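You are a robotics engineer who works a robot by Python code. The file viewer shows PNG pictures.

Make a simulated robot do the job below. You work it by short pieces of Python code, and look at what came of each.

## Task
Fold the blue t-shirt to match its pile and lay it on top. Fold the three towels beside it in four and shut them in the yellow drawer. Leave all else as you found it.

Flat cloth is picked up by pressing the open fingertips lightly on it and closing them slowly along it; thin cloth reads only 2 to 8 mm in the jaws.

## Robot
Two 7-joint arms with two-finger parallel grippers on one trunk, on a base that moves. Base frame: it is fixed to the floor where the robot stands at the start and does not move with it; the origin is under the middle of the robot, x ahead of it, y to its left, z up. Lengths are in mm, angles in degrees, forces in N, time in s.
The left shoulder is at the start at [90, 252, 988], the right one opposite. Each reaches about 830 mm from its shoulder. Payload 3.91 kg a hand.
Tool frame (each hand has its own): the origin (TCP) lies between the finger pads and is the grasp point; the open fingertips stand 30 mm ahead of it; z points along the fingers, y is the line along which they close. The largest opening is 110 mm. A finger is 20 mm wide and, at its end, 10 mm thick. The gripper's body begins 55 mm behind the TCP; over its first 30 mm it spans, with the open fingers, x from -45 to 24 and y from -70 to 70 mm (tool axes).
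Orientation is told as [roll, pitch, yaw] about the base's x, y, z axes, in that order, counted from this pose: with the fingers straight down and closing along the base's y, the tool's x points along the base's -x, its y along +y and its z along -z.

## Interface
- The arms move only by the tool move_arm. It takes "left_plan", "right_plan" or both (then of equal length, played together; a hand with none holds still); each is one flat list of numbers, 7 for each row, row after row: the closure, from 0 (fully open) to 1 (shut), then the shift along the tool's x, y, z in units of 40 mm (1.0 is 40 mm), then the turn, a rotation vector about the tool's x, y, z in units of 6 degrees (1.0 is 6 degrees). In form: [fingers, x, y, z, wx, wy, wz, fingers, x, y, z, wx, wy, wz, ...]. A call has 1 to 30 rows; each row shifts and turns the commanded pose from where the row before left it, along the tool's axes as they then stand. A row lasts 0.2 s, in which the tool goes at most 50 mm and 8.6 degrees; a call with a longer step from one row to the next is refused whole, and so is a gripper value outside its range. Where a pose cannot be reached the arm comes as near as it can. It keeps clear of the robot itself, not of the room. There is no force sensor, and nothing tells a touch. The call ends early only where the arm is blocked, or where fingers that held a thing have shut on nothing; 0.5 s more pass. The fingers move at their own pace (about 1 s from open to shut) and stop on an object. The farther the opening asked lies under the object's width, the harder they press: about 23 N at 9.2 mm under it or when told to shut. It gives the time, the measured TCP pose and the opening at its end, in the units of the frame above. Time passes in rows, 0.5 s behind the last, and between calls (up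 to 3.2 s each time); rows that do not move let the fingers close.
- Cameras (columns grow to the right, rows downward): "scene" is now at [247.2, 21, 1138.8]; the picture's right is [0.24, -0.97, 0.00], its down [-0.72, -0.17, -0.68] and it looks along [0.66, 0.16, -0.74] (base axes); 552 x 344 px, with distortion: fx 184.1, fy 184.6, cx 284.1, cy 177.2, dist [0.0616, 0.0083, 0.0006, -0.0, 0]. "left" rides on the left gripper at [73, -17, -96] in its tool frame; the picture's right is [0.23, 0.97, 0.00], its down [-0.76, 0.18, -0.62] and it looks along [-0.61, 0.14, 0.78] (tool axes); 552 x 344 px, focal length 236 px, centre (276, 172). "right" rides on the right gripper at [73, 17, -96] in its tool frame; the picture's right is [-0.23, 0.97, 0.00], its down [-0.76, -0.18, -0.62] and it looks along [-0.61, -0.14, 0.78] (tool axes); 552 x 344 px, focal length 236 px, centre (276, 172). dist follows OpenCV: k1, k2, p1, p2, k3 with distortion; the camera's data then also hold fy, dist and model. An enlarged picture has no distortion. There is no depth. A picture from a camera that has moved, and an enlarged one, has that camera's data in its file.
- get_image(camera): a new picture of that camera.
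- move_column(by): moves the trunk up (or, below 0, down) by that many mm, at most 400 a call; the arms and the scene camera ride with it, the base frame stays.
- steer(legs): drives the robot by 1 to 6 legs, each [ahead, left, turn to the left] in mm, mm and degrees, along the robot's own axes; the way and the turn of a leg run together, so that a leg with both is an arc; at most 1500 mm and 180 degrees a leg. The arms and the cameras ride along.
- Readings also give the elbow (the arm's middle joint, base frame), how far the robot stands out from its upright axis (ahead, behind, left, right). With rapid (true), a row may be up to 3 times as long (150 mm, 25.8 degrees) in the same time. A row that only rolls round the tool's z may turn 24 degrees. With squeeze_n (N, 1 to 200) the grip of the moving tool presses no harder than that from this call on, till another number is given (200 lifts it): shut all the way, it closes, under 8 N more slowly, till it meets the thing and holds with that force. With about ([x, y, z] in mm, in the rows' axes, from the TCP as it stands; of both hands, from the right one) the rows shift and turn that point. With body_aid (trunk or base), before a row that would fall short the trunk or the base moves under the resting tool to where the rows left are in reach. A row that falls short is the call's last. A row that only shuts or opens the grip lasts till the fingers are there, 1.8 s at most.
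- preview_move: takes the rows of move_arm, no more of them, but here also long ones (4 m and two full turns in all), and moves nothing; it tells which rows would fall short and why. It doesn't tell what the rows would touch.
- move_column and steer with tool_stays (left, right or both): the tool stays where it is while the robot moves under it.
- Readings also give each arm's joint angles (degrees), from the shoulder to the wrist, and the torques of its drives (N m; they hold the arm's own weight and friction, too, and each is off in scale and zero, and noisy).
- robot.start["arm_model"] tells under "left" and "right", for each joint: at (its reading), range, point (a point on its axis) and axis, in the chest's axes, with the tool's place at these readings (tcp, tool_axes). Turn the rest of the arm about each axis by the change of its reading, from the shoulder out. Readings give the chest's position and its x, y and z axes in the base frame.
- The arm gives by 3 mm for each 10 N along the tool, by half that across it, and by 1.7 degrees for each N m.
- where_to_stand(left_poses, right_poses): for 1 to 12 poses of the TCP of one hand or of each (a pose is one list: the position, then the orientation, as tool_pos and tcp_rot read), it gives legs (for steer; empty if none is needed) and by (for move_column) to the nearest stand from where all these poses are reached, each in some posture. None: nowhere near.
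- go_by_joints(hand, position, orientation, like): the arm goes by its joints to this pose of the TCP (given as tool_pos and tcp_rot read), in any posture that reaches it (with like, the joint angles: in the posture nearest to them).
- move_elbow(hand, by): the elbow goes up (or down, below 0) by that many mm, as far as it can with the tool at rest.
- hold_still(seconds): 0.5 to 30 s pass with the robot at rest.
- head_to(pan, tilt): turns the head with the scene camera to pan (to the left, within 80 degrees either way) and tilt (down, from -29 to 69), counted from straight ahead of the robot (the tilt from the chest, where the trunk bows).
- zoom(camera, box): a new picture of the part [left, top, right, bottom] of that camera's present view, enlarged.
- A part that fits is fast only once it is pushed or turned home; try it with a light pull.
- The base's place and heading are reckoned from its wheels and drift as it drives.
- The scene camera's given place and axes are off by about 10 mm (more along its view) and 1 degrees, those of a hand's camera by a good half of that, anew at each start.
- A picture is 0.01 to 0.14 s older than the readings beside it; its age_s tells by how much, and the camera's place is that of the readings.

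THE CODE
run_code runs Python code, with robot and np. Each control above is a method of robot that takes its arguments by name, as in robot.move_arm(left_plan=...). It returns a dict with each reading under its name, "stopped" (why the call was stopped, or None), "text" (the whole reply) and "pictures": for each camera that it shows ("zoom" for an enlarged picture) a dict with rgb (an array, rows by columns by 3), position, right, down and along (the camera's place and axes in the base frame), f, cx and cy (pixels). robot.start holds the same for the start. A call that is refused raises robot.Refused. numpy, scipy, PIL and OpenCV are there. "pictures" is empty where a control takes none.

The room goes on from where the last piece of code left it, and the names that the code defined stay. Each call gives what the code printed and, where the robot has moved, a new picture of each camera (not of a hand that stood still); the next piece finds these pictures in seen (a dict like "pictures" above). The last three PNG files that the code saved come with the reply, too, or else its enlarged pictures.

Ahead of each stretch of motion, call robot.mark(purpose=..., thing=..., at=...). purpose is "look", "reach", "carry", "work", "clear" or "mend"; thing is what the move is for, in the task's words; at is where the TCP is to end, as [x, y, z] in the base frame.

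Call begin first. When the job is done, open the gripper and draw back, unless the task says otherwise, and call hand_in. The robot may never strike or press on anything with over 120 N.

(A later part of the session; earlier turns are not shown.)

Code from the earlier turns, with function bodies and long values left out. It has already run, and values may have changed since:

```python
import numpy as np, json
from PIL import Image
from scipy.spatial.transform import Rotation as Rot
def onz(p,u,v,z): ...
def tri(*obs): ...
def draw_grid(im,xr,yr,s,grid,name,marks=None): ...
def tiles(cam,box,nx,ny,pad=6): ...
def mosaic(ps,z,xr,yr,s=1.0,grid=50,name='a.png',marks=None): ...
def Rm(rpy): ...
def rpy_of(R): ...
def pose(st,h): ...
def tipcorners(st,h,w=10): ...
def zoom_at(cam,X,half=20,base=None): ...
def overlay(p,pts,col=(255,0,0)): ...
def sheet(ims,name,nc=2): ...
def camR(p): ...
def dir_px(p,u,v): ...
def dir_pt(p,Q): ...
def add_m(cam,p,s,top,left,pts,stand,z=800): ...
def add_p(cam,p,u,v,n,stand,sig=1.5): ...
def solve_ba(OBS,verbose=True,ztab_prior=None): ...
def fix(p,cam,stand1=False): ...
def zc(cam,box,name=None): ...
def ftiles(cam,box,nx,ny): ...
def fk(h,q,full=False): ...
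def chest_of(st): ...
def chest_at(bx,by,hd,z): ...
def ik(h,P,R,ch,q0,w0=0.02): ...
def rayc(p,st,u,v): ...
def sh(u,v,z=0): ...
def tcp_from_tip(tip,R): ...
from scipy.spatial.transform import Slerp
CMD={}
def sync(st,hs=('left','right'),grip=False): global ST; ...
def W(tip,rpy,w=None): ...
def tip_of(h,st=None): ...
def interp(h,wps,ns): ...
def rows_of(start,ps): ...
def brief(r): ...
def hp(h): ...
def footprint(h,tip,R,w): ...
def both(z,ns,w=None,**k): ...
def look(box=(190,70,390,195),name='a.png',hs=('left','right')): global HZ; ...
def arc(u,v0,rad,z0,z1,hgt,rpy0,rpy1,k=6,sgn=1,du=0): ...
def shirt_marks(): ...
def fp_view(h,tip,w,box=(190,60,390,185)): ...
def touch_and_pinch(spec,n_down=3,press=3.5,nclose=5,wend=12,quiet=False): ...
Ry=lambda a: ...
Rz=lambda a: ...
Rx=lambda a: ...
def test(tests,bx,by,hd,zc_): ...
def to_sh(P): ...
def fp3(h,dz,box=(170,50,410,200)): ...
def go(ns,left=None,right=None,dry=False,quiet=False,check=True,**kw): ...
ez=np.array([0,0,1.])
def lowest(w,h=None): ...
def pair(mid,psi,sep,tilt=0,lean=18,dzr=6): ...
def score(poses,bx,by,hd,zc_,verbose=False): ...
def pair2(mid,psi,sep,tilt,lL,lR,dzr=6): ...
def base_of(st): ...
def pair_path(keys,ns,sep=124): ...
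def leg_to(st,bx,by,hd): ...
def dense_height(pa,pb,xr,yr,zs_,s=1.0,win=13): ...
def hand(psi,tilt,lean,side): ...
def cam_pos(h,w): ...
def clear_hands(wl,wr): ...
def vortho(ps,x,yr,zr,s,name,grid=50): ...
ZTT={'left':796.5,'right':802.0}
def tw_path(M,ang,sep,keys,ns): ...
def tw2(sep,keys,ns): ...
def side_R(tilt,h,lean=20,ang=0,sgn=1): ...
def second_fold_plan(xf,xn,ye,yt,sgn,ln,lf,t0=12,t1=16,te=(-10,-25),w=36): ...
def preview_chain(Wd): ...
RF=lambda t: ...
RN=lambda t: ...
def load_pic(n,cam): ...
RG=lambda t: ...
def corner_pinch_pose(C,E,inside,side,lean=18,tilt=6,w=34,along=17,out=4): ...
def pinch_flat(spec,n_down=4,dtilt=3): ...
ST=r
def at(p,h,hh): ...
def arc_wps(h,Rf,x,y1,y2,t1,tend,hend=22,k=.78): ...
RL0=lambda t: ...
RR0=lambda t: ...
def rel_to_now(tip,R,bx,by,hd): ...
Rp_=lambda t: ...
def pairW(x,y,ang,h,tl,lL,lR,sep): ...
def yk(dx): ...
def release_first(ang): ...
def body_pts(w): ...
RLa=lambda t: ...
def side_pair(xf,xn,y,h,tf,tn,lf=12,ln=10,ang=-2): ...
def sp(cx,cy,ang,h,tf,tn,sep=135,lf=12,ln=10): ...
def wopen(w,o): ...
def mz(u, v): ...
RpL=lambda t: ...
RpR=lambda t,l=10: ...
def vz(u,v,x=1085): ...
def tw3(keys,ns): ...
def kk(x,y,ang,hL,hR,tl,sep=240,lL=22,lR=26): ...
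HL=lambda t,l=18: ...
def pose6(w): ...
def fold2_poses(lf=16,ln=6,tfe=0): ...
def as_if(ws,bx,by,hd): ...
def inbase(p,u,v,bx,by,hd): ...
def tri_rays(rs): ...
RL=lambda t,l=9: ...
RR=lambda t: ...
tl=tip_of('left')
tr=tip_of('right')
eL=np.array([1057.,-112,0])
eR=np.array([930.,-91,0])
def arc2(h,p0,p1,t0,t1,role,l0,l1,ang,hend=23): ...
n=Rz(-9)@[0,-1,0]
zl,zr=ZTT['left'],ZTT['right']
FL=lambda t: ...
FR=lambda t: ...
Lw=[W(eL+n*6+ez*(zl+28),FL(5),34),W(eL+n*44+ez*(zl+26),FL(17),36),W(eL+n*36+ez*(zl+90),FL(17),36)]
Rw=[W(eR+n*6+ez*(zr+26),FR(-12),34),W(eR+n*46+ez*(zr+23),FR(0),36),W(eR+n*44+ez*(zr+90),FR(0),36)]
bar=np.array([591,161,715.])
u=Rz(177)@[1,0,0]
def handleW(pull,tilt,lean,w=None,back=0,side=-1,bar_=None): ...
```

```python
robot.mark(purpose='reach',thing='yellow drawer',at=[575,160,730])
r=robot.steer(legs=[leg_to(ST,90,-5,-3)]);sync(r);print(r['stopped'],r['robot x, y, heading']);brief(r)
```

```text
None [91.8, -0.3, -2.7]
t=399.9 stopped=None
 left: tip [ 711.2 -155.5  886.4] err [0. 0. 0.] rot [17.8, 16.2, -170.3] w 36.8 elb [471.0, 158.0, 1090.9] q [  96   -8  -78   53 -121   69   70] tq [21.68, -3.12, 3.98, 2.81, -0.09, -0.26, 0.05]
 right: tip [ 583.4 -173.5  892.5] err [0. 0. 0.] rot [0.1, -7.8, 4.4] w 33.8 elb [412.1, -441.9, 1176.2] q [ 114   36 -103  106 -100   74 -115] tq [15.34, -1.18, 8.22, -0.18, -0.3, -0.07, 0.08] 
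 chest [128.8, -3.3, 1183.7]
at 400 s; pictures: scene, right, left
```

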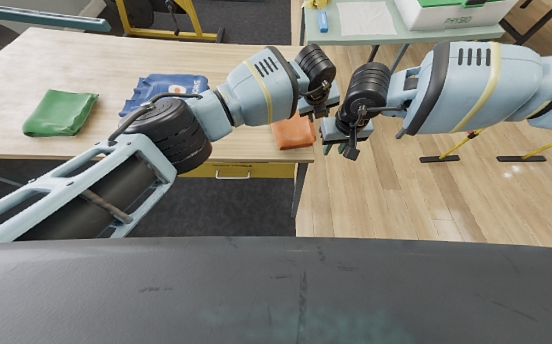

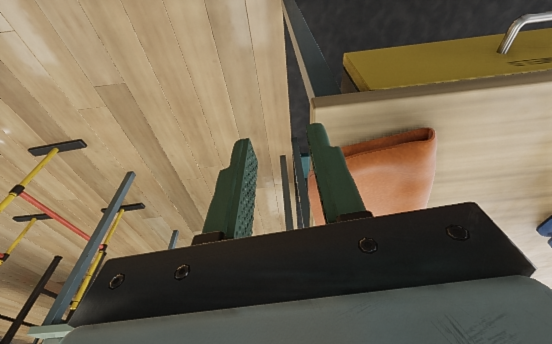

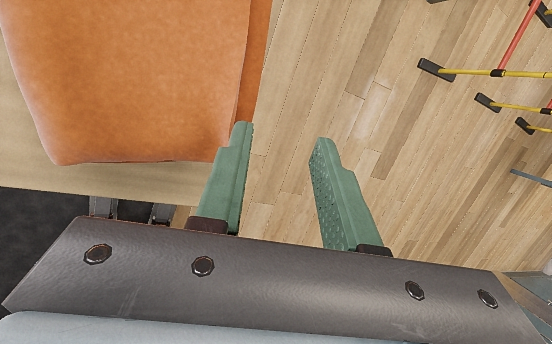

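```python
S=zc('scene',(200,152,270,196));Z=zc('right',(440,0,552,70))
sheet([S['rgb'],Z['rgb']],'a.png')
S2=zc('scene',(160,125,330,231));Image.fromarray(S2['rgb']).resize((1104,694),Image.LANCZOS).save('b.png')
```

```text
a.png cell 552 347
at 400 s; pictures: a.png, b.png
```

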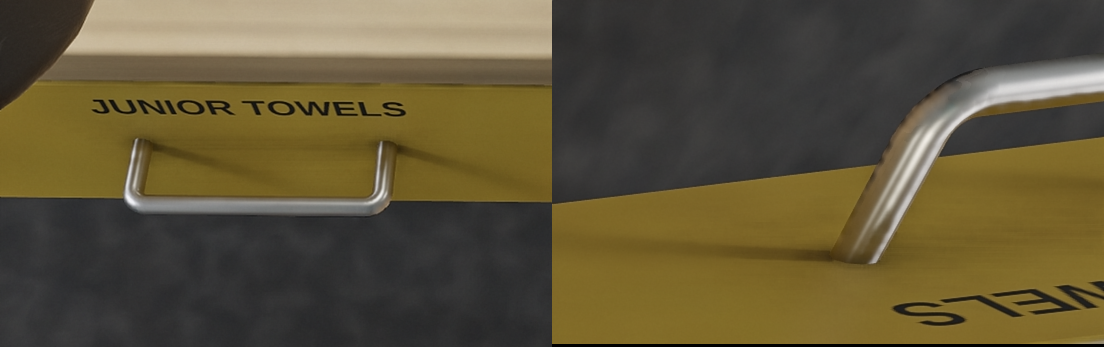

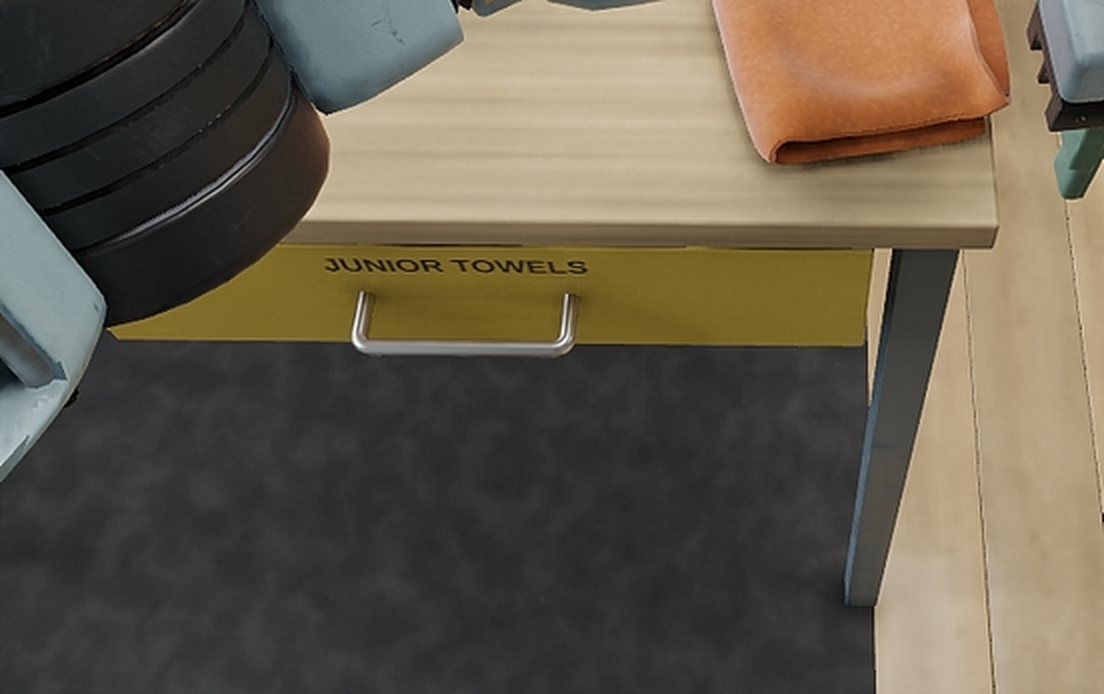

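```python
print('right foot',tri((S,387,143),(Z,858-552,255)))
print('bar corner',tri((S,379,205),(Z,958-552,88)))
for z in(708,714): print(z,onz(S,136,203,z).round(1),onz(S,379,207,z).round(1),onz(S,142,142,z).round(1),onz(S,387,143,z).round(1))
print('table edge',onz(S,100,55,798).round(1),onz(S,540,57,798).round(1),onz(S2,499,113,798).round(1))
print('leg foot',onz(S2,423,302,0).round(),onz(S2,437,302,0).round())
```

```text
right foot (array([632. ,  97.8, 713. ]), [2.3, 2.3])
bar corner (array([596.4, 100.1, 714.5]), [2.3, 2.3])
708 [603.  218.1 708. ] [596.3 100.5 708. ] [637.4 219.4 708. ] [632.3  98.2 708. ]
714 [599.7 215.9 714. ] [593.1  99.5 714. ] [633.8 217.2 714. ] [628.7  97.2 714. ]
table edge [628.3 209.9 798. ] [620.2  17.1 798. ] [ 612.6 -140.7  798. ]
leg foot [ 641. -100.    0.] [ 640. -132.    0.]
at 400 s; pictures: none, as the robot has not moved
```

```python
bar=np.array([598,158,712.]);u=Rz(177.3)@[1,0,0]
pre=handleW(0,40,20,28,52)
R0=CMD['left'][1];Rmid=Slerp([0,1],Rot.from_matrix([R0,pre[1]]))(0.55).as_matrix()
print(np.degrees(Rot.from_matrix(R0.T@pre[1]).magnitude()),rpy_of(Rmid))
kw=dict(left=[W([600,70,885],Rmid,30),pre])
P=go([9,8],dry=True,**kw)
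print([lowest(w)[1::2] for w in P['left'][::3]])
robot.mark(purpose='reach',thing='yellow drawer',at=[588,163,724])
r=go([9,8],**kw)
z=zc('left',(150,20,430,195));g=handleW(0,40,20,28)
Image.fromarray(np.array(overlay(z,np.vstack([bar+np.array([0.047*k,k,0]) for k in(-58,-30,0,30,58)])))).save('a.png')
```

```text
109.8536455958079 [-16.09  30.97 125.11]
left max step 35.4 6.7
every row is in reach
[(array([625., -39., 931.]), array([686., -98., 876.])), (array([599.,  57., 935.]), array([648., -11., 879.])), (array([503.,  19., 928.]), array([592.,  17., 878.])), (array([480., 101., 907.]), array([573.,  79., 869.])), (array([473., 173., 852.]), array([562., 132., 823.])), (array([479., 232., 772.]), array([559., 172., 748.]))]
t=403.9 stopped=None
 left: tip [576.2 172.8 739.4] err [ 0.4  0.7 -0. ] rot [-41.7, 14.9, 73.9] w 27.8 elb [282.2, 497.9, 990.9] q [  50   55  -67  114 -164   40  -23] tq [10.16, 5.84, 3.94, 4.78, -0.24, -0.34, 0.12]
 right: tip [ 583.4 -173.3  892.7] err [0.  0.2 0.2] rot [0.1, -7.8, 4.4] w 33.8 elb [411.1, -441.9, 1177.1] q [ 114   36 -103  106 -100   74 -115] tq [15.33, -1.22, 7.64, -1.08, -0.3, -0.17, 0.1] 
 chest [128.6, -3.2, 1184.2]
at 404 s; pictures: scene, left, a.png
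```

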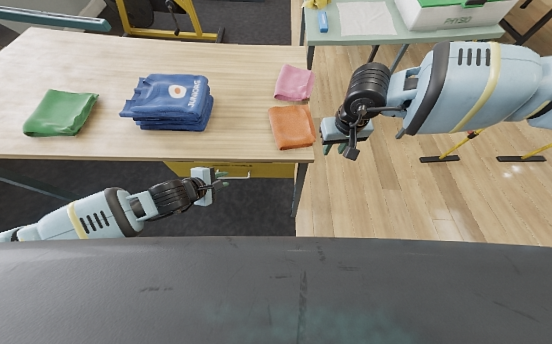

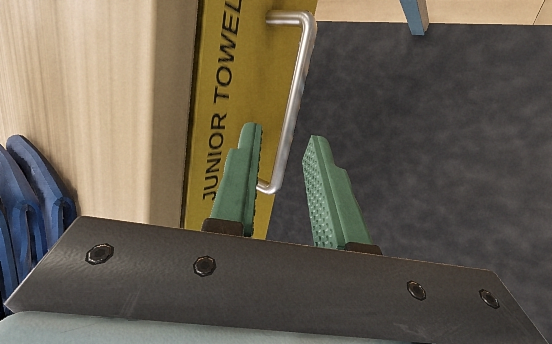

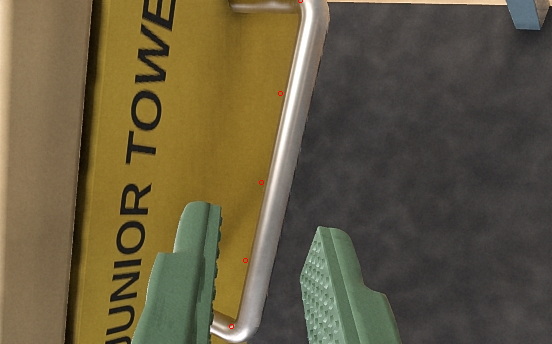

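```python
p=hp('left')
Z1=zc('left',(250,0,340,56));Z2=zc('left',(230,155,320,211))
sheet([Z1['rgb'],Z2['rgb']],'a.png')
print(tri((p,310,19),(S,379,205)),tri((p,272,188),(S,136,203)),tri((p,268,17),(S,387,143)))
```

```text
a.png cell 552 344
(array([592.3,  99.4, 712.5]), [2.3, 2.3]) (array([611.5, 225.6, 689.9]), [1.6, 1.6]) (array([628.9,  96.9, 709. ]), [2.6, 2.6])
at 404 s; pictures: a.png
```

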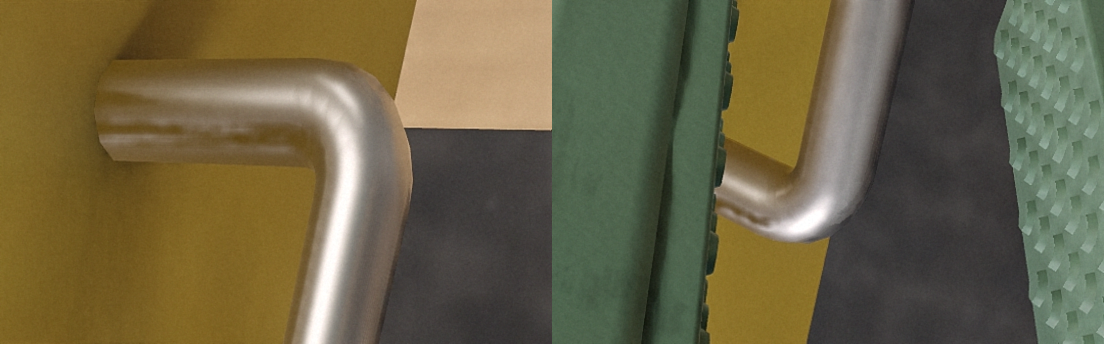

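```python
for z_ in(700,705,710,715):
    A_=onz(Z1,360,110,z_);B_=onz(Z2,278,204,z_);print(z_,A_.round(1),B_.round(1),np.linalg.norm(A_-B_).round(1),'scene',np.linalg.norm(onz(S,134,204,z_)-onz(S,381,208,z_)).round(1),((onz(S,134,204,z_)+onz(S,381,208,z_))/2).round(1))
```

```text
700 [598.2  94.8 700. ] [600.4 220.6 700. ] 125.9 scene 121.2 [603.4 161.5 700. ]
705 [595.2  96.4 705. ] [597.3 218.3 705. ] 121.9 scene 120.2 [600.7 160.1 705. ]
710 [592.2  98.1 710. ] [594.2 215.9 710. ] 117.9 scene 119.3 [598.  158.7 710. ]
715 [589.2  99.7 715. ] [591.1 213.6 715. ] 113.9 scene 118.3 [595.3 157.4 715. ]
at 404 s; pictures: none, as the robot has not moved
```

```python
bar=np.array([594.5,157,708.])
r=go([2,2,1],left=[handleW(0,40,20,28,20),handleW(0,40,20,28,-2),handleW(0,40,20,0,-2)],quiet=True)
print(r['left_width'],(tip_of('left',r)-tip_of('left')).round(1))
z0=zc('left',(170,50,410,200))['rgb']
robot.mark(purpose='work',thing='yellow drawer',at=[300,175,720])
if 5<r['left_width']<14: r=go([4],left=[handleW(30,40,20,0,-2)])
sheet([z0,zc('left',(170,50,410,200))['rgb']],'a.png')
```

```text
10.0 [-0.2  0.3  0.5]
t=407.0 stopped=None
 left: tip [579.6 153.  696.9] err [5.7 0.5 0.4] rot [-42.0, 15.1, 74.3] w 10.0 elb [247.9, 455.9, 929.0] q [  36   44  -51  107 -164   40  -37] tq [3.56, 4.97, 0.36, 7.52, 0.62, 0.04, 0.01]
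 right: tip [ 583.8 -173.5  892.2] err [ 0.4  0.  -0.3] rot [0.1, -7.7, 4.5] w 33.8 elb [412.0, -442.1, 1175.9] q [ 114   36 -103  106  -99   74 -115] tq [16.22, -0.45, 8.31, 0.11, -0.2, -0.07, 0.13] 
 chest [129.6, -3.2, 1183.2]
a.png cell 552 344
at 407 s; pictures: scene, left, a.png
```

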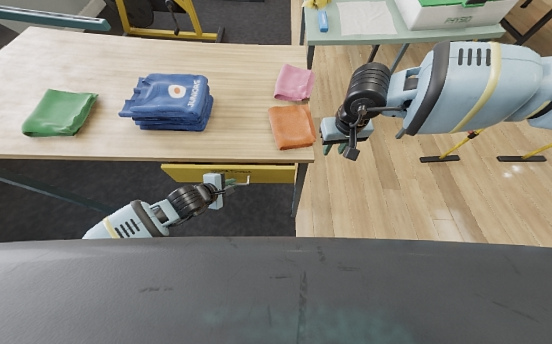

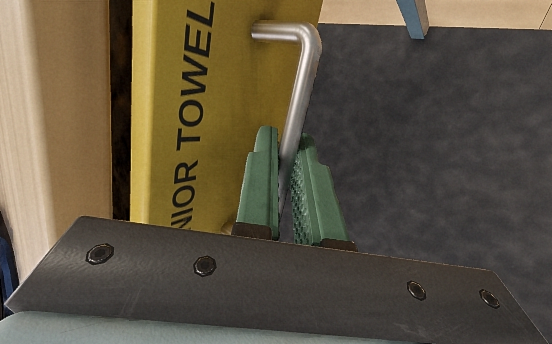

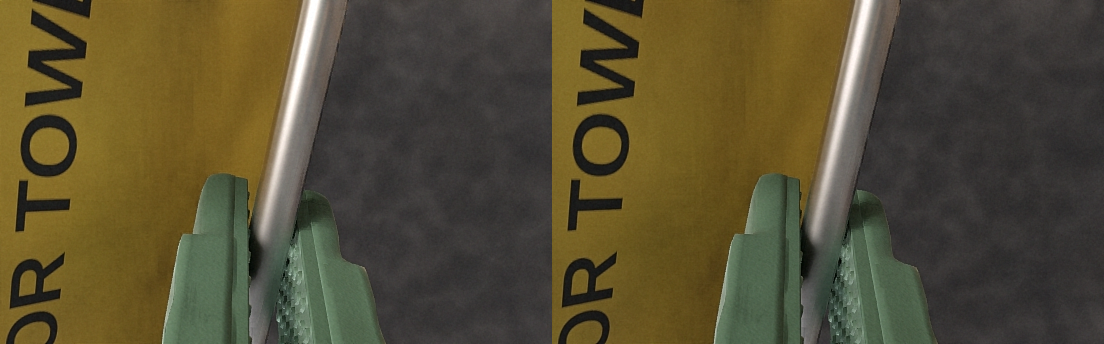

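```python
r=go([14],left=[handleW(225,38,20,0,-2)])
T=ftiles('scene',(120,130,330,240),3,2)
mosaic(T,680,(330,760),(-150,460),1.5,50,'a.png')
```

```text
t=410.3 stopped=None
 left: tip [384.5 164.6 698.7] err [5.8 3.  2.6] rot [-40.8, 15.6, 74.6] w 10.0 elb [-23.2, 360.1, 920.1] q [ -19   19  -10  129 -163   42  -81] tq [-9.55, 1.1, -3.12, 4.84, 0.89, 1.12, -0.09]
 right: tip [ 583.9 -173.   891.8] err [ 0.5  0.5 -0.7] rot [0.1, -7.7, 4.5] w 33.8 elb [411.7, -441.9, 1174.9] q [ 114   36 -103  106  -99   74 -115] tq [17.15, -0.17, 8.71, -0.08, -0.11, -0.05, 0.16] 
 chest [130.1, -2.7, 1182.6]
at 410 s; pictures: scene, left, a.png
```

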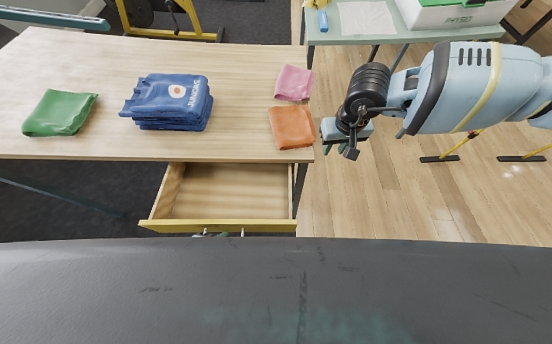

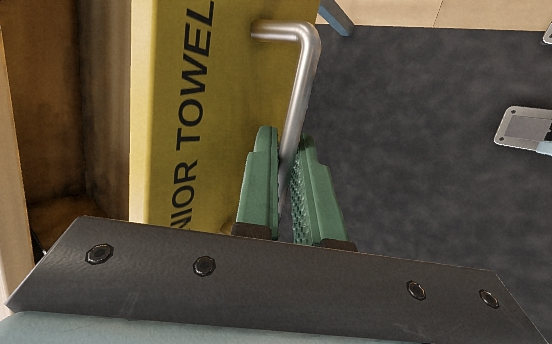

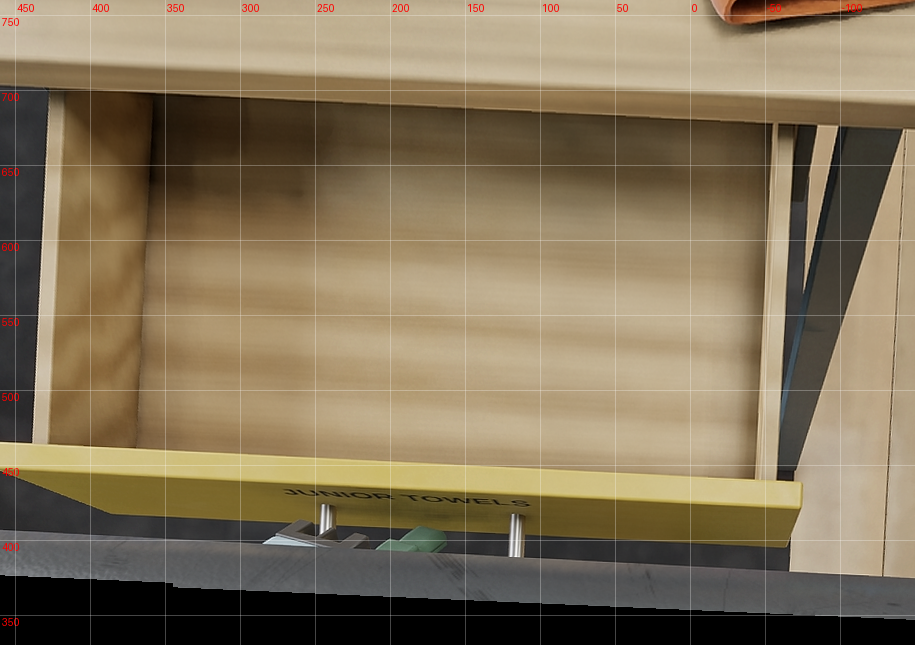

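```python
u=Rz(176.5)@[1,0,0];bar=np.array([594.5,157,709.5])
for pull in(260,292):
    r=go([4],left=[handleW(pull,36 if pull<270 else 34,20,0,-2)],quiet=True)
    e=(tip_of('left',r)-tip_of('left')).round(1);print(pull,e,r['left_width'],r['stopped'],r['left_joint torques'])
    if e[0]>9 or r['stopped']: break
brief(r)
```

```text
260 [ 5.4 -0.4  1. ] 10.0 None [-10.2, 1.33, -1.17, 5.41, 0.11, 1.05, -0.13]
292 [ 5.1 -0.7  1.6] 10.0 None [-10.78, 0.73, -1.31, 3.88, 0.12, 1.09, -0.1]
t=412.7 stopped=None
 left: tip [316.2 168.2 698.7] err [ 5.1 -0.7  1.6] rot [-36.5, 16.5, 75.9] w 10.0 elb [-87.2, 310.0, 961.0] q [ -32    9   -4  133 -157   43  -98] tq [-10.78, 0.73, -1.31, 3.88, 0.12, 1.09, -0.1]
 right: tip [ 584.2 -173.5  892.7] err [0.8 0.  0.2] rot [0.1, -7.8, 4.5] w 33.8 elb [410.9, -441.9, 1176.9] q [ 114   36 -103  106  -99   74 -115] tq [14.76, -1.51, 7.32, -0.66, -0.28, -0.21, 0.09] 
 chest [129.6, -3.4, 1183.6]
at 413 s; pictures: scene, left
```

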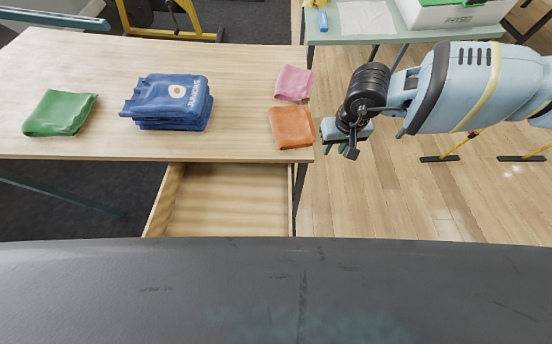

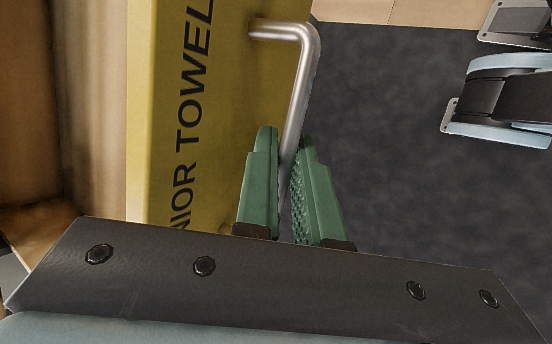

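```python
T=ftiles('scene',(255,55,335,165),1,3)
mosaic(T,814,(600,1160),(-220,120),1.8,50,'a.png')
T2=ftiles('scene',(130,150,310,240),3,1)
mosaic(T2,755,(330,700),(-120,430),1.5,50,'b.png')
```

```text
at 413 s; pictures: a.png, b.png
```

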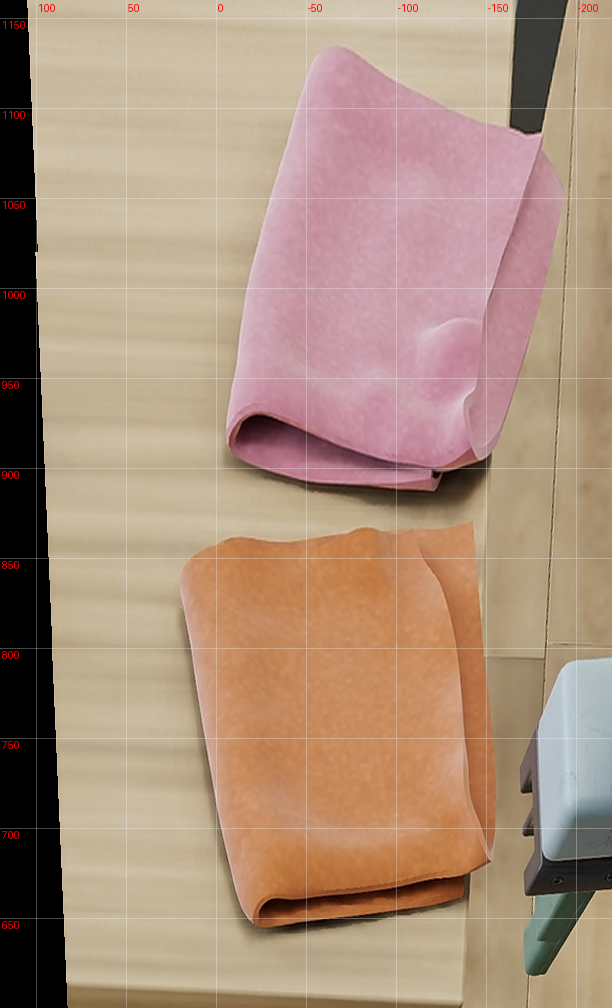

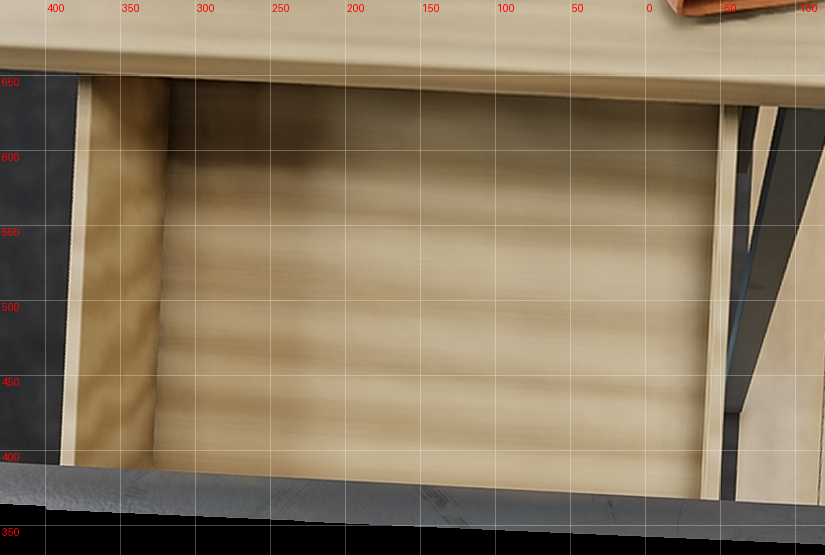

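```python
def chain_ok(L,R,B_=None):
    if B_ is not None: L=as_if(L,*B_);R=as_if(R,*B_)
    t=preview_chain({'left':L,'right':R});return [l[:140] for l in t.split('\n')]
out1=handleW(287,34,20,30,45);out2=W([330,190,860],Rm([-10,15,100]),40);out3=W([600,120,900],Rm([5,12,160]),50)
for B_ in(None,(130,0,-3),(160,0,-3)):
  for lf in(10,16):
    L=[out1,out2,out3,W([818,-8,850],side_R(12,'far',lf,10)),W([818,-8,803],side_R(12,'far',lf,10)),W([820,-18,803],side_R(24,'far',lf,10)),W([815,-60,960],side_R(5,'far',lf,10))]
    R=[CMD['right']]*3+[W([684,-32,855],side_R(12,'near',8,10)),W([684,-32,808],side_R(12,'near',8,10)),W([686,-42,808],side_R(24,'near',8,10)),W([681,-84,965],side_R(5,'near',8,10))]
    print(B_,lf,chain_ok(L,R,B_))
```

```text
None 10 ['left hand would fall short: row 2, 3, 4, 5, 6, 7 (row 2: joint 4 at its end (1 is at the shoulder); short by 127.0 mm and 28.0 degrees; no c']
None 16 ['left hand would fall short: row 2, 3, 4, 5, 6, 7 (row 2: joint 4 at its end (1 is at the shoulder); short by 127.0 mm and 28.0 degrees; no c']
(130, 0, -3) 10 ['left hand would fall short: row 2, 3, 4, 5, 6, 7 (row 2: joint 4 at its end (1 is at the shoulder); short by 128.0 mm and 28.0 degrees; the ']
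(130, 0, -3) 16 ['left hand would fall short: row 2, 3, 4, 5, 6, 7 (row 2: joint 4 at its end (1 is at the shoulder); short by 128.0 mm and 28.0 degrees; anot']
(160, 0, -3) 10 ["left hand would fall short: row 1, 2, 3, 4, 5, 6, 7 (row 1: the arm would meet the robot's body; short by 9.0 mm and 0.0 degrees; another po"]
(160, 0, -3) 16 ["left hand would fall short: row 1, 2, 3, 4, 5, 6, 7 (row 1: the arm would meet the robot's body; short by 9.0 mm and 0.0 degrees; another po"]
at 413 s; pictures: scene
```

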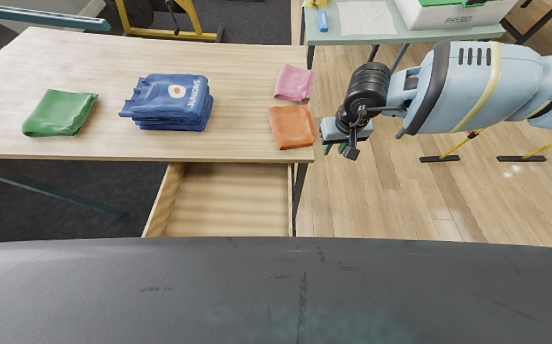

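```python
pre_f=W([818,-8,850],side_R(12,'far',14,10),52)
def path_out(t1,l1,y1,t2,l2,y2):
    return [handleW(287,30,24,30,26),W([296,y1,780],hand(177,t1,l1,-1),34),W([400,y2,825],hand(177,t2,l2,-1),40),W([600,150,880],Rm([12,18,135]),48),pre_f]
for a in((0,45,235,-10,35,240),(-10,42,225,-15,30,220),(5,52,250,-10,38,250),(-18,38,215,-20,26,200)):
    L=path_out(*a)
    try:
        P={'left':interp('left',L,[3,6,4,8,8])}
        t=robot.preview_move(left_plan=rows_of(CMD['left'],P['left']).ravel().tolist())['text']
    except Exception as e: t=str(e)
    print(a,t[:260]);print('  ',[lowest(w)[1] for w in P['left'][2:14:2]])
```

```text
(0, 45, 235, -10, 35, 240) left hand would fall short: row 29 (row 29: the arm is stretched; short by 5.0 mm and 1.0 degrees; the last pose is in reach with the trunk moved by -50.0 mm; with body_aid the robot looks for a place from which the rows are in reach)
   [array([217., 260., 735.]), array([219., 283., 760.]), array([224., 311., 785.]), array([371., 323., 808.]), array([413., 323., 833.]), array([481., 321., 856.])]
(-10, 42, 225, -15, 30, 220) left hand would fall short: row 29 (row 29: the arm is stretched; short by 5.0 mm and 1.0 degrees; the last pose is in reach with the trunk moved by -50.0 mm; with body_aid the robot looks for a place from which the rows are in reach)
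   [array([217., 260., 735.]), array([220., 280., 766.]), array([227., 304., 796.]), array([375., 311., 800.]), array([417., 306., 830.]), array([485., 297., 856.])]
(5, 52, 250, -10, 38, 250) left hand would fall short: row 29 (row 29: the arm is stretched; short by 5.0 mm and 1.0 degrees; the last pose is in reach with the trunk moved by -50.0 mm; with body_aid the robot looks for a place from which the rows are in reach)
   [array([217., 260., 735.]), array([220., 289., 754.]), array([224., 327., 773.]), array([230., 348., 791.]), array([412., 337., 829.]), array([480., 334., 852.])]
(-18, 38, 215, -20, 26, 200) left hand would fall short: row 29 (row 29: the arm is stretched; short by 5.0 mm and 1.0 degrees; the last pose is in reach with the trunk moved by -50.0 mm; with body_aid the robot looks for a place from which the rows are in reach)
   [array([217., 260., 735.]), array([221., 275., 772.]), array([371., 290., 802.]), array([379., 299., 796.]), array([421., 289., 826.]), array([489., 273., 854.])]
at 413 s; pictures: scene
```

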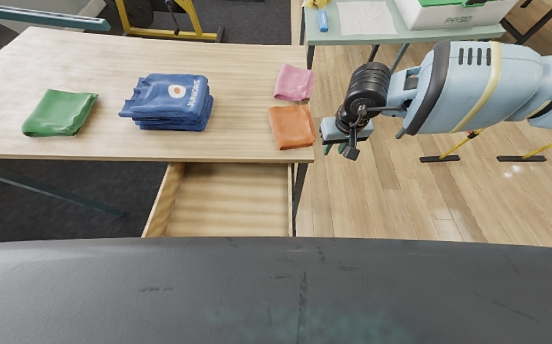

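```python
SFb=lambda t,l=12,a=10:side_R(t,'far',l,a);SNb=lambda t,l=8,a=10:side_R(t,'near',l,a)
Lx=path_out(-18,38,215,-20,26,200)[:4]
def chain2(L,R,B_):
    "preview after the exit path"
    L=Lx+as_if(L,*B_);R=[CMD['right']]*len(Lx)+as_if(R,*B_)
    return [l[:140] for l in preview_chain({'left':L,'right':R}).split('\n')]
for B_ in((140,20,-3),(165,20,-3),(190,20,-3)):
    L=[W([818,-8,850],SFb(12)),W([818,-8,803],SFb(12)),W([820,-18,803],SFb(24)),W([815,-60,960],SFb(5))]
    R=[W([684,-32,855],SNb(12)),W([684,-32,808],SNb(12)),W([686,-42,808],SNb(24)),W([681,-84,965],SNb(5))]
    print(B_,chain2(L,R,B_))
for B_ in((60,70,-3),(90,70,-3),(120,70,-3)):
    K=[(590,-10,960,0),(541,-25,900,0),(541,-25,815,0),(541,30,770,8),(541,95,700,18),(541,135,700,5),(541,135,800,0)]
    L=[W([x,y,z],SFb(t,14,-3)) for x,y,z,t in K];R=[W([x-136,y+7,z+5],SNb(t,6,-3)) for x,y,z,t in K]
    print(B_,chain2(L,R,B_))
```

```text
(140, 20, -3) ['every row is in reach']
(165, 20, -3) ['every row is in reach']
(190, 20, -3) ['every row is in reach']
(60, 70, -3) ['every row is in reach']
(90, 70, -3) ['every row is in reach']
(120, 70, -3) ['every row is in reach']
at 413 s; pictures: scene
```

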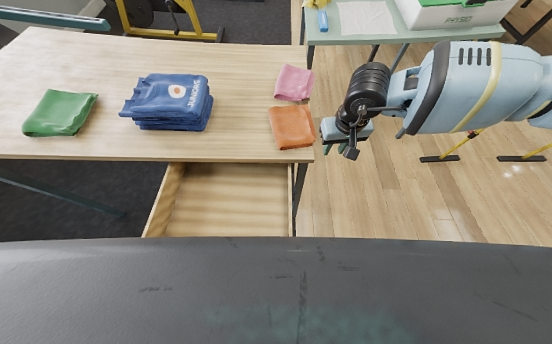

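```python
for B_ in((140,50,-3),(155,50,-3),(170,50,-3),(155,30,-3),(155,70,-3)):
  for lf in(12,16):
    L=[W([818,-8,850],SFb(12,lf)),W([818,-8,803],SFb(12,lf)),W([820,-18,803],SFb(24,lf)),W([815,-40,960],SFb(8,lf))]
    R=[W([684,-32,855],SNb(12)),W([684,-32,808],SNb(12)),W([686,-42,808],SNb(24)),W([681,-64,965],SNb(8))]
    K=[(590,-20,960,0),(541,-25,900,0),(541,-25,815,0),(541,30,770,8),(541,95,700,18),(541,135,700,5),(541,135,800,0)]
    L+=[W([x,y,z],SFb(t,14,-3)) for x,y,z,t in K];R+=[W([x-136,y+7,z+5],SNb(t,6,-3)) for x,y,z,t in K]
    print(B_,lf,chain2(L,R,B_))
```

```text
(140, 50, -3) 12 ['every row is in reach']
(140, 50, -3) 16 ['every row is in reach']
(155, 50, -3) 12 ['every row is in reach']
(155, 50, -3) 16 ['every row is in reach']
(170, 50, -3) 12 ['left hand would fall short: row 10, 11, 12 (row 10: the arm would meet the other arm; short by 22.0 mm and 0.0 degrees; another posture of t']
(170, 50, -3) 16 ['left hand would fall short: row 10, 11, 12 (row 10: the arm would meet the other arm; short by 22.0 mm and 0.0 degrees; another posture of t']
(155, 30, -3) 12 ['left hand would fall short: row 10, 11 (row 10: the arm would meet the other arm; short by 5.0 mm and 0.0 degrees; another posture of the ar']
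(155, 30, -3) 16 ['right hand would fall short: row 11, 12 (row 11: the arm would meet the other arm; short by 53.0 mm and 0.0 degrees; another posture of the ']
(155, 70, -3) 12 ['every row is in reach']
(155, 70, -3) 16 ['every row is in reach']
at 413 s; pictures: scene
```

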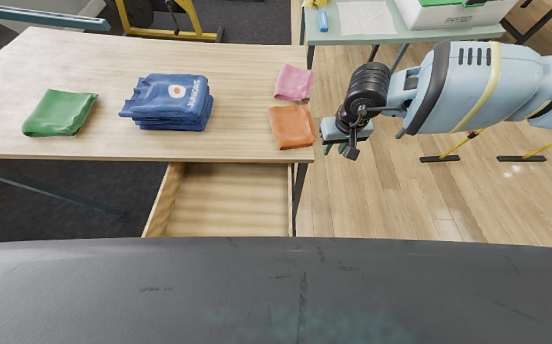

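```python
B=(145,55,-3)
Lp=W([818,-8,868],SFb(12,14),52);Rp=W([684,-32,872],SNb(12),52)
robot.mark(purpose='clear',thing='yellow drawer',at=[400,215,850])
r=go([1,2],left=[handleW(288,34,20,30,-2),Lx[0]],quiet=True)
L=[Lx[1],Lx[2],W([620,90,885],Rm([12,18,135]),48),as_if([Lp],*B)[0]]
Rr=[None,None,W([600,-150,890],SNb(5,8,6),44),as_if([Rp],*B)[0]]
P=go([7,3,8,8],left=L,right=Rr,dry=True)
print([lowest(w)[1::2] for w in P['left'][4:14:2]])
robot.mark(purpose='reach',thing='orange towel',at=[818,-2,835])
r=go([7,3,8,8],left=L,right=Rr)
r=robot.steer(legs=[leg_to(ST,*B)]);sync(r);print(r['stopped'],r['robot x, y, heading']);brief(r)
sheet([fp3('left',62,(150,0,450,187)),fp3('right',62,(130,0,430,187))],'a.png')
```

```text
left max step 47.7 7.3
right max step 12.4 1.0
every row is in reach
[(array([372., 295., 798.]), array([322., 220., 750.])), (array([379., 299., 796.]), array([320., 222., 766.])), (array([446., 284., 836.]), array([385., 214., 797.])), (array([513., 272., 868.]), array([458., 202., 822.])), (array([556., 261., 894.]), array([517., 184., 843.]))]
t=419.9 stopped=None
 left: tip [765.2 -59.4 868.9] err [0.2 0.5 0.9] rot [12.3, 13.6, -166.9] w 50.5 elb [463.0, 165.1, 1058.1] q [  89   -7  -51   44 -141   80   54] tq [22.31, -2.76, 2.26, 5.74, -0.03, -0.23, 0.01]
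 right: tip [631.6 -84.6 872.6] err [ 0.6 -0.1  0.6] rot [-12.1, -7.6, 12.0] w 52.5 elb [463.0, -312.9, 1166.9] q [ 113   12 -106   85 -102   81 -119] tq [17.9, -0.7, 7.87, -0.82, -0.26, -0.01, 0.08] 
 chest [129.3, -3.0, 1182.5]
None [148.9, 56.9, -3.0]
t=422.7 stopped=None
 left: tip [818.2  -7.2 868.2] err [0. 0. 0.] rot [12.3, 13.7, -167.1] w 50.5 elb [530.9, 235.0, 1086.0] q [  95   -4  -71   44 -122   73   60] tq [23.29, -2.08, 3.18, 3.25, -0.06, -0.22, 0.06]
 right: tip [685.1 -31.7 872.5] err [0. 0. 0.] rot [-12.0, -7.7, 11.8] w 52.5 elb [516.0, -260.3, 1166.9] q [ 113   12 -106   85 -102   81 -119] tq [17.55, -0.52, 7.45, -0.59, -0.25, -0.05, 0.06] 
 chest [182.8, 51.4, 1183.1]
a.png cell 552 344
at 423 s; pictures: scene, right, left, a.png
```

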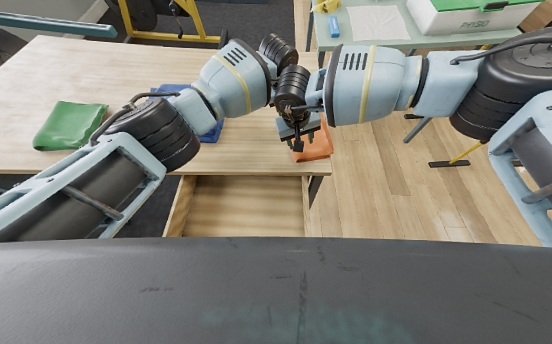

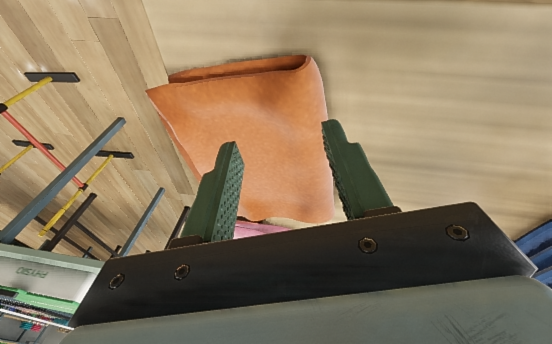

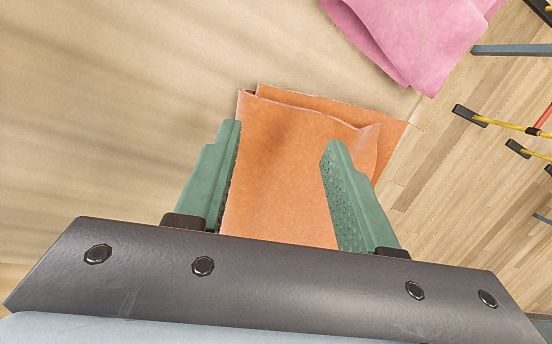

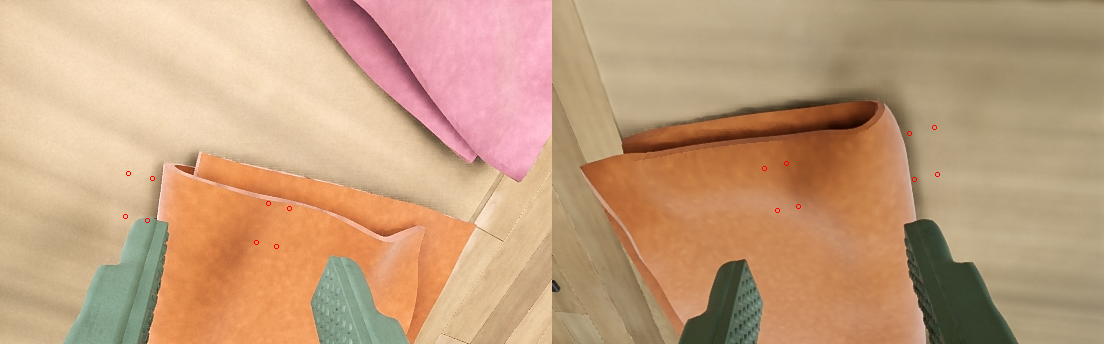

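```python
e_=Rz(10)@[1,0,0];n_=Rz(10)@[0,1,0]
cL=np.array([818.2,-7.2,0])-e_*14-n_*3;cR=np.array([685.1,-31.7,0])-e_*4+n_*1
FL=lambda t:SFb(t,12);FR=lambda t:SNb(t,9)
r=go([3,1,1],left=[W(cL+ez*818,FL(11),57),W(cL+ez*809,FL(11)),W(cL+ez*801,FL(11))],right=[W(cR+ez*823,FR(11),57),W(cR+ez*814,FR(11)),W(cR+ez*807,FR(11))])
look((150,50,420,218),'a.png')
```

```text
t=423.9 stopped=None
 left: tip [805.3 -12.3 804.5] err [0.3 0.3 3.5] rot [11.4, 12.1, -167.9] w 55.5 elb [518.1, 214.1, 1063.0] q [  91   -7  -72   36 -123   68   56] tq [17.09, -3.73, 1.51, 2.46, 0.27, 0.04, 0.11]
 right: tip [681.2 -31.4 812.4] err [0.2 0.  5.4] rot [-11.4, -9.1, 11.7] w 55.2 elb [513.9, -255.8, 1133.2] q [ 107   11 -109   83 -108   75 -116] tq [12.47, -1.27, 5.12, -0.38, 0.0, -0.51, 0.07] 
 chest [181.4, 51.8, 1183.5]
a.png cell 552 344
at 424 s; pictures: scene, right, left, a.png
```

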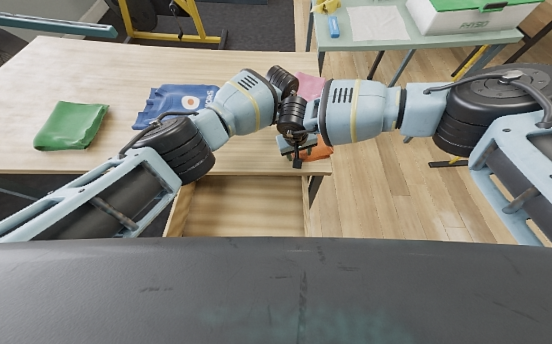

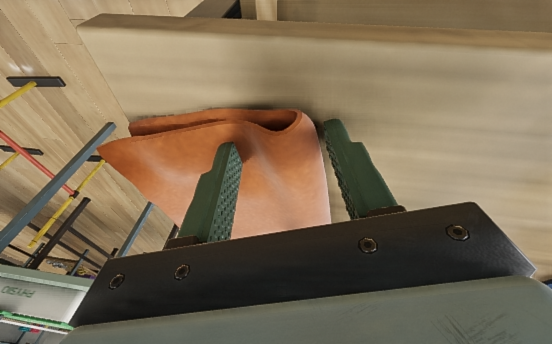

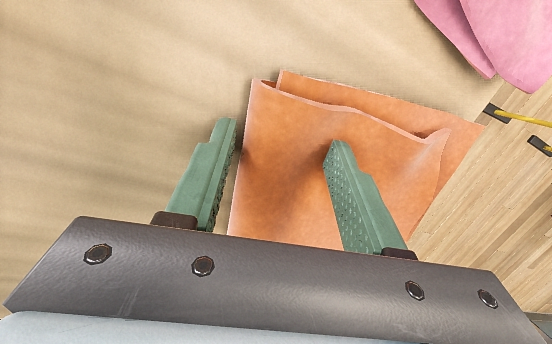

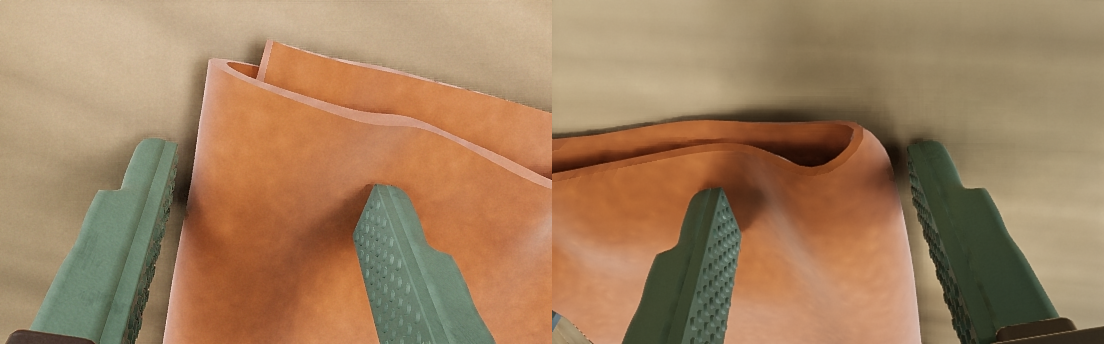

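```python
def close_wps(c,n,F,z0):
    return [W(c-n*1+ez*(z0-1),F(8.5),55),W(c-n*7+ez*(z0-1),F(11),40),W(c-n*12+ez*(z0-1),F(15),28),W(c-n*18+ez*(z0-.5),F(21),14),W(c-n*19+ez*(z0-.5),F(22),0),None]
r=go([1,2,2,2,1,1],left=close_wps(cL,n_,FL,801),right=close_wps(cR,n_,FR,807))
look((150,50,420,218),'a.png')
```

```text
t=426.1 stopped=None
 left: tip [807.8 -30.7 805.9] err [-0.5  0.6  5.4] rot [22.7, 11.2, -165.7] w 13.5 elb [517.1, 239.0, 1045.0] q [  88   -3  -69   42 -120   60   56] tq [17.65, -1.96, 1.88, 2.44, -0.16, -0.38, 0.01]
 right: tip [684.9 -47.1 813.3] err [0.6 3.  6.8] rot [-22.5, -8.8, 13.4] w 13.2 elb [517.9, -229.9, 1137.2] q [ 108    7 -113   80 -110   82 -115] tq [11.09, 1.22, 2.91, -0.98, 0.5, -0.07, 0.07] 
 chest [181.2, 53.0, 1183.2]
a.png cell 552 344
at 426 s; pictures: scene, right, left, a.png
```

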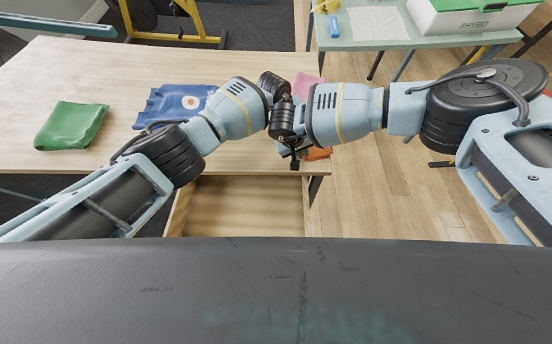

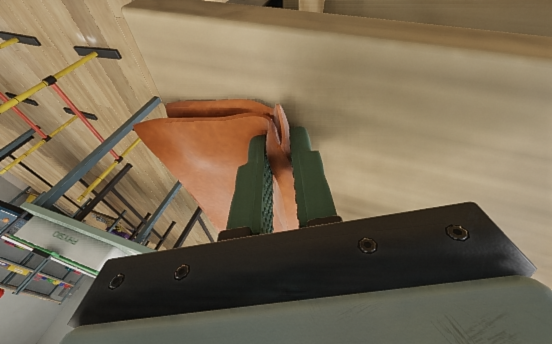

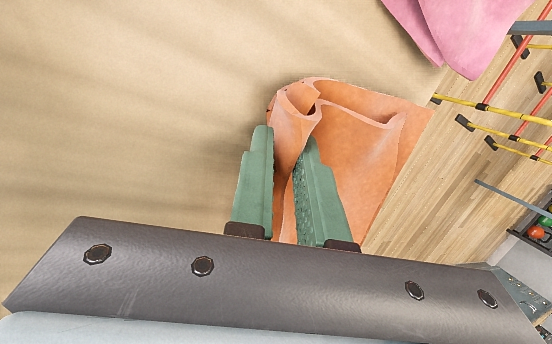

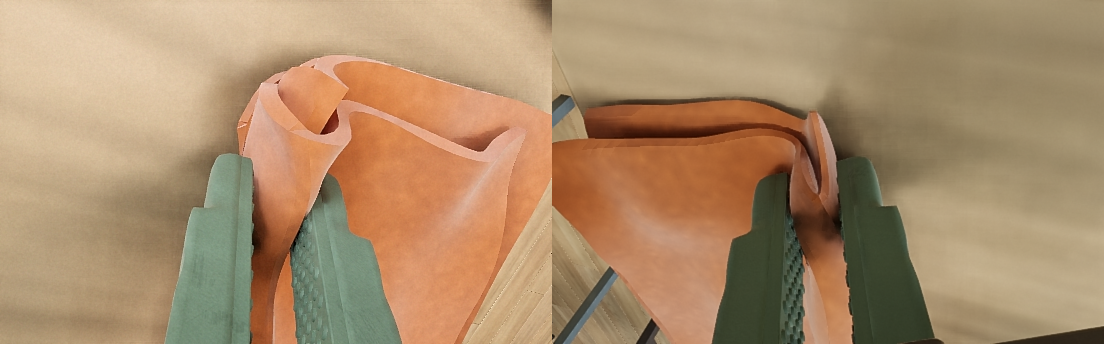

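```python
robot.mark(purpose='carry',thing='orange towel',at=[541,95,730])
def sp2(cx,cy,ang,z,tf,tn,sep,lf=12,ln=9,w=None):
    e=Rz(ang)@[1,0,0];c=np.array([cx,cy,z*1.])
    return W(c+e*sep/2,side_R(tf,'far',lf,ang),w),W(c-e*sep/2+[0,2,7],side_R(tn,'near',ln,ang),w)
def run_sp(ks,ns,**kw):
    ws=[sp2(*k) for k in ks];return go(ns,left=[w[0] for w in ws],right=[w[1] for w in ws],**kw)
r=run_sp([(746,-46,9,860,18,16,125),(738,-45,6,955,8,4,126)],[3,4])
look((130,0,450,200),'a.png')
```

```text
t=428.1 stopped=None
 left: tip [801.4 -37.3 954.8] err [ 0.8  1.1 -0.2] rot [8.3, 11.7, -172.3] w 10.0 elb [533.1, 203.3, 1141.2] q [ 105   -9  -70   40 -117   84   56] tq [23.36, -0.47, 3.08, 2.86, -0.26, -0.33, 0.0]
 right: tip [675.9 -49.5 961.7] err [ 0.6  0.  -0.3] rot [-4.2, -9.0, 6.7] w 10.8 elb [500.9, -312.0, 1205.8] q [ 119   21  -98   94  -94   84 -116] tq [17.16, -0.57, 7.84, -1.26, 0.02, 0.05, 0.17] 
 chest [183.5, 51.9, 1182.9]
a.png cell 552 344
at 430 s; pictures: scene, right, left, a.png
```

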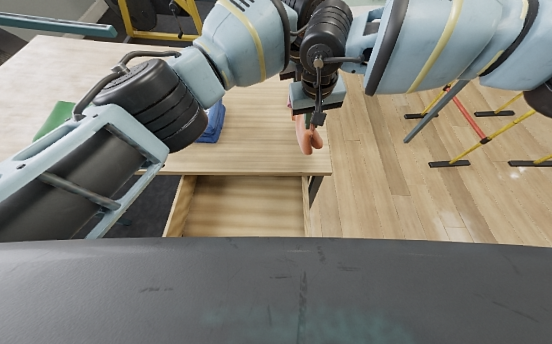

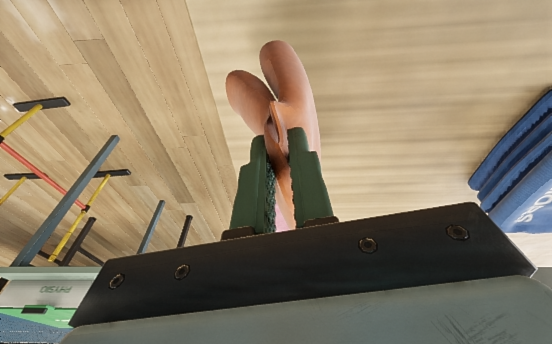

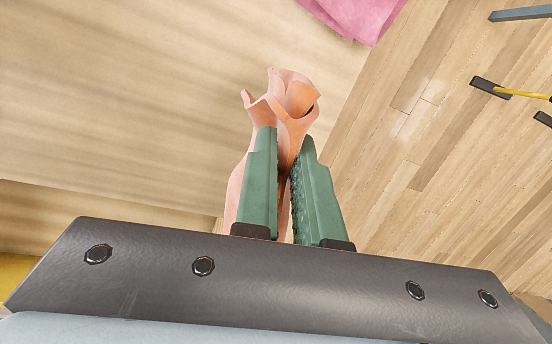

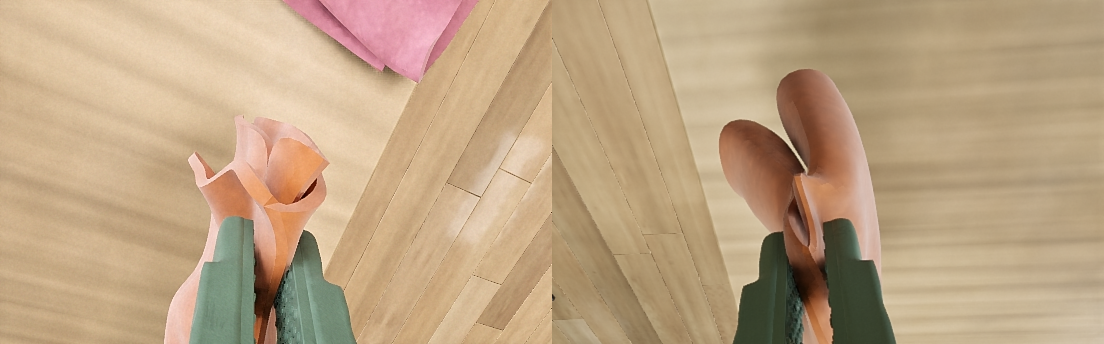

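```python
S=zc('scene',(280,110,350,160));Z=zc('right',(190,20,350,120))
sheet([S['rgb'],Z['rgb']],'a.png')
p=hp('right');s=hp('scene')
print(tri((p,276,44),(s,308,153)),tri((p,236,73),(s,319,147)))
```

```text
a.png cell 552 347
(array([650.8, -54.2, 861. ]), [1.4, 1.4]) (array([671.5, -92.7, 861.8]), [0.3, 0.3])
at 430 s; pictures: a.png
```

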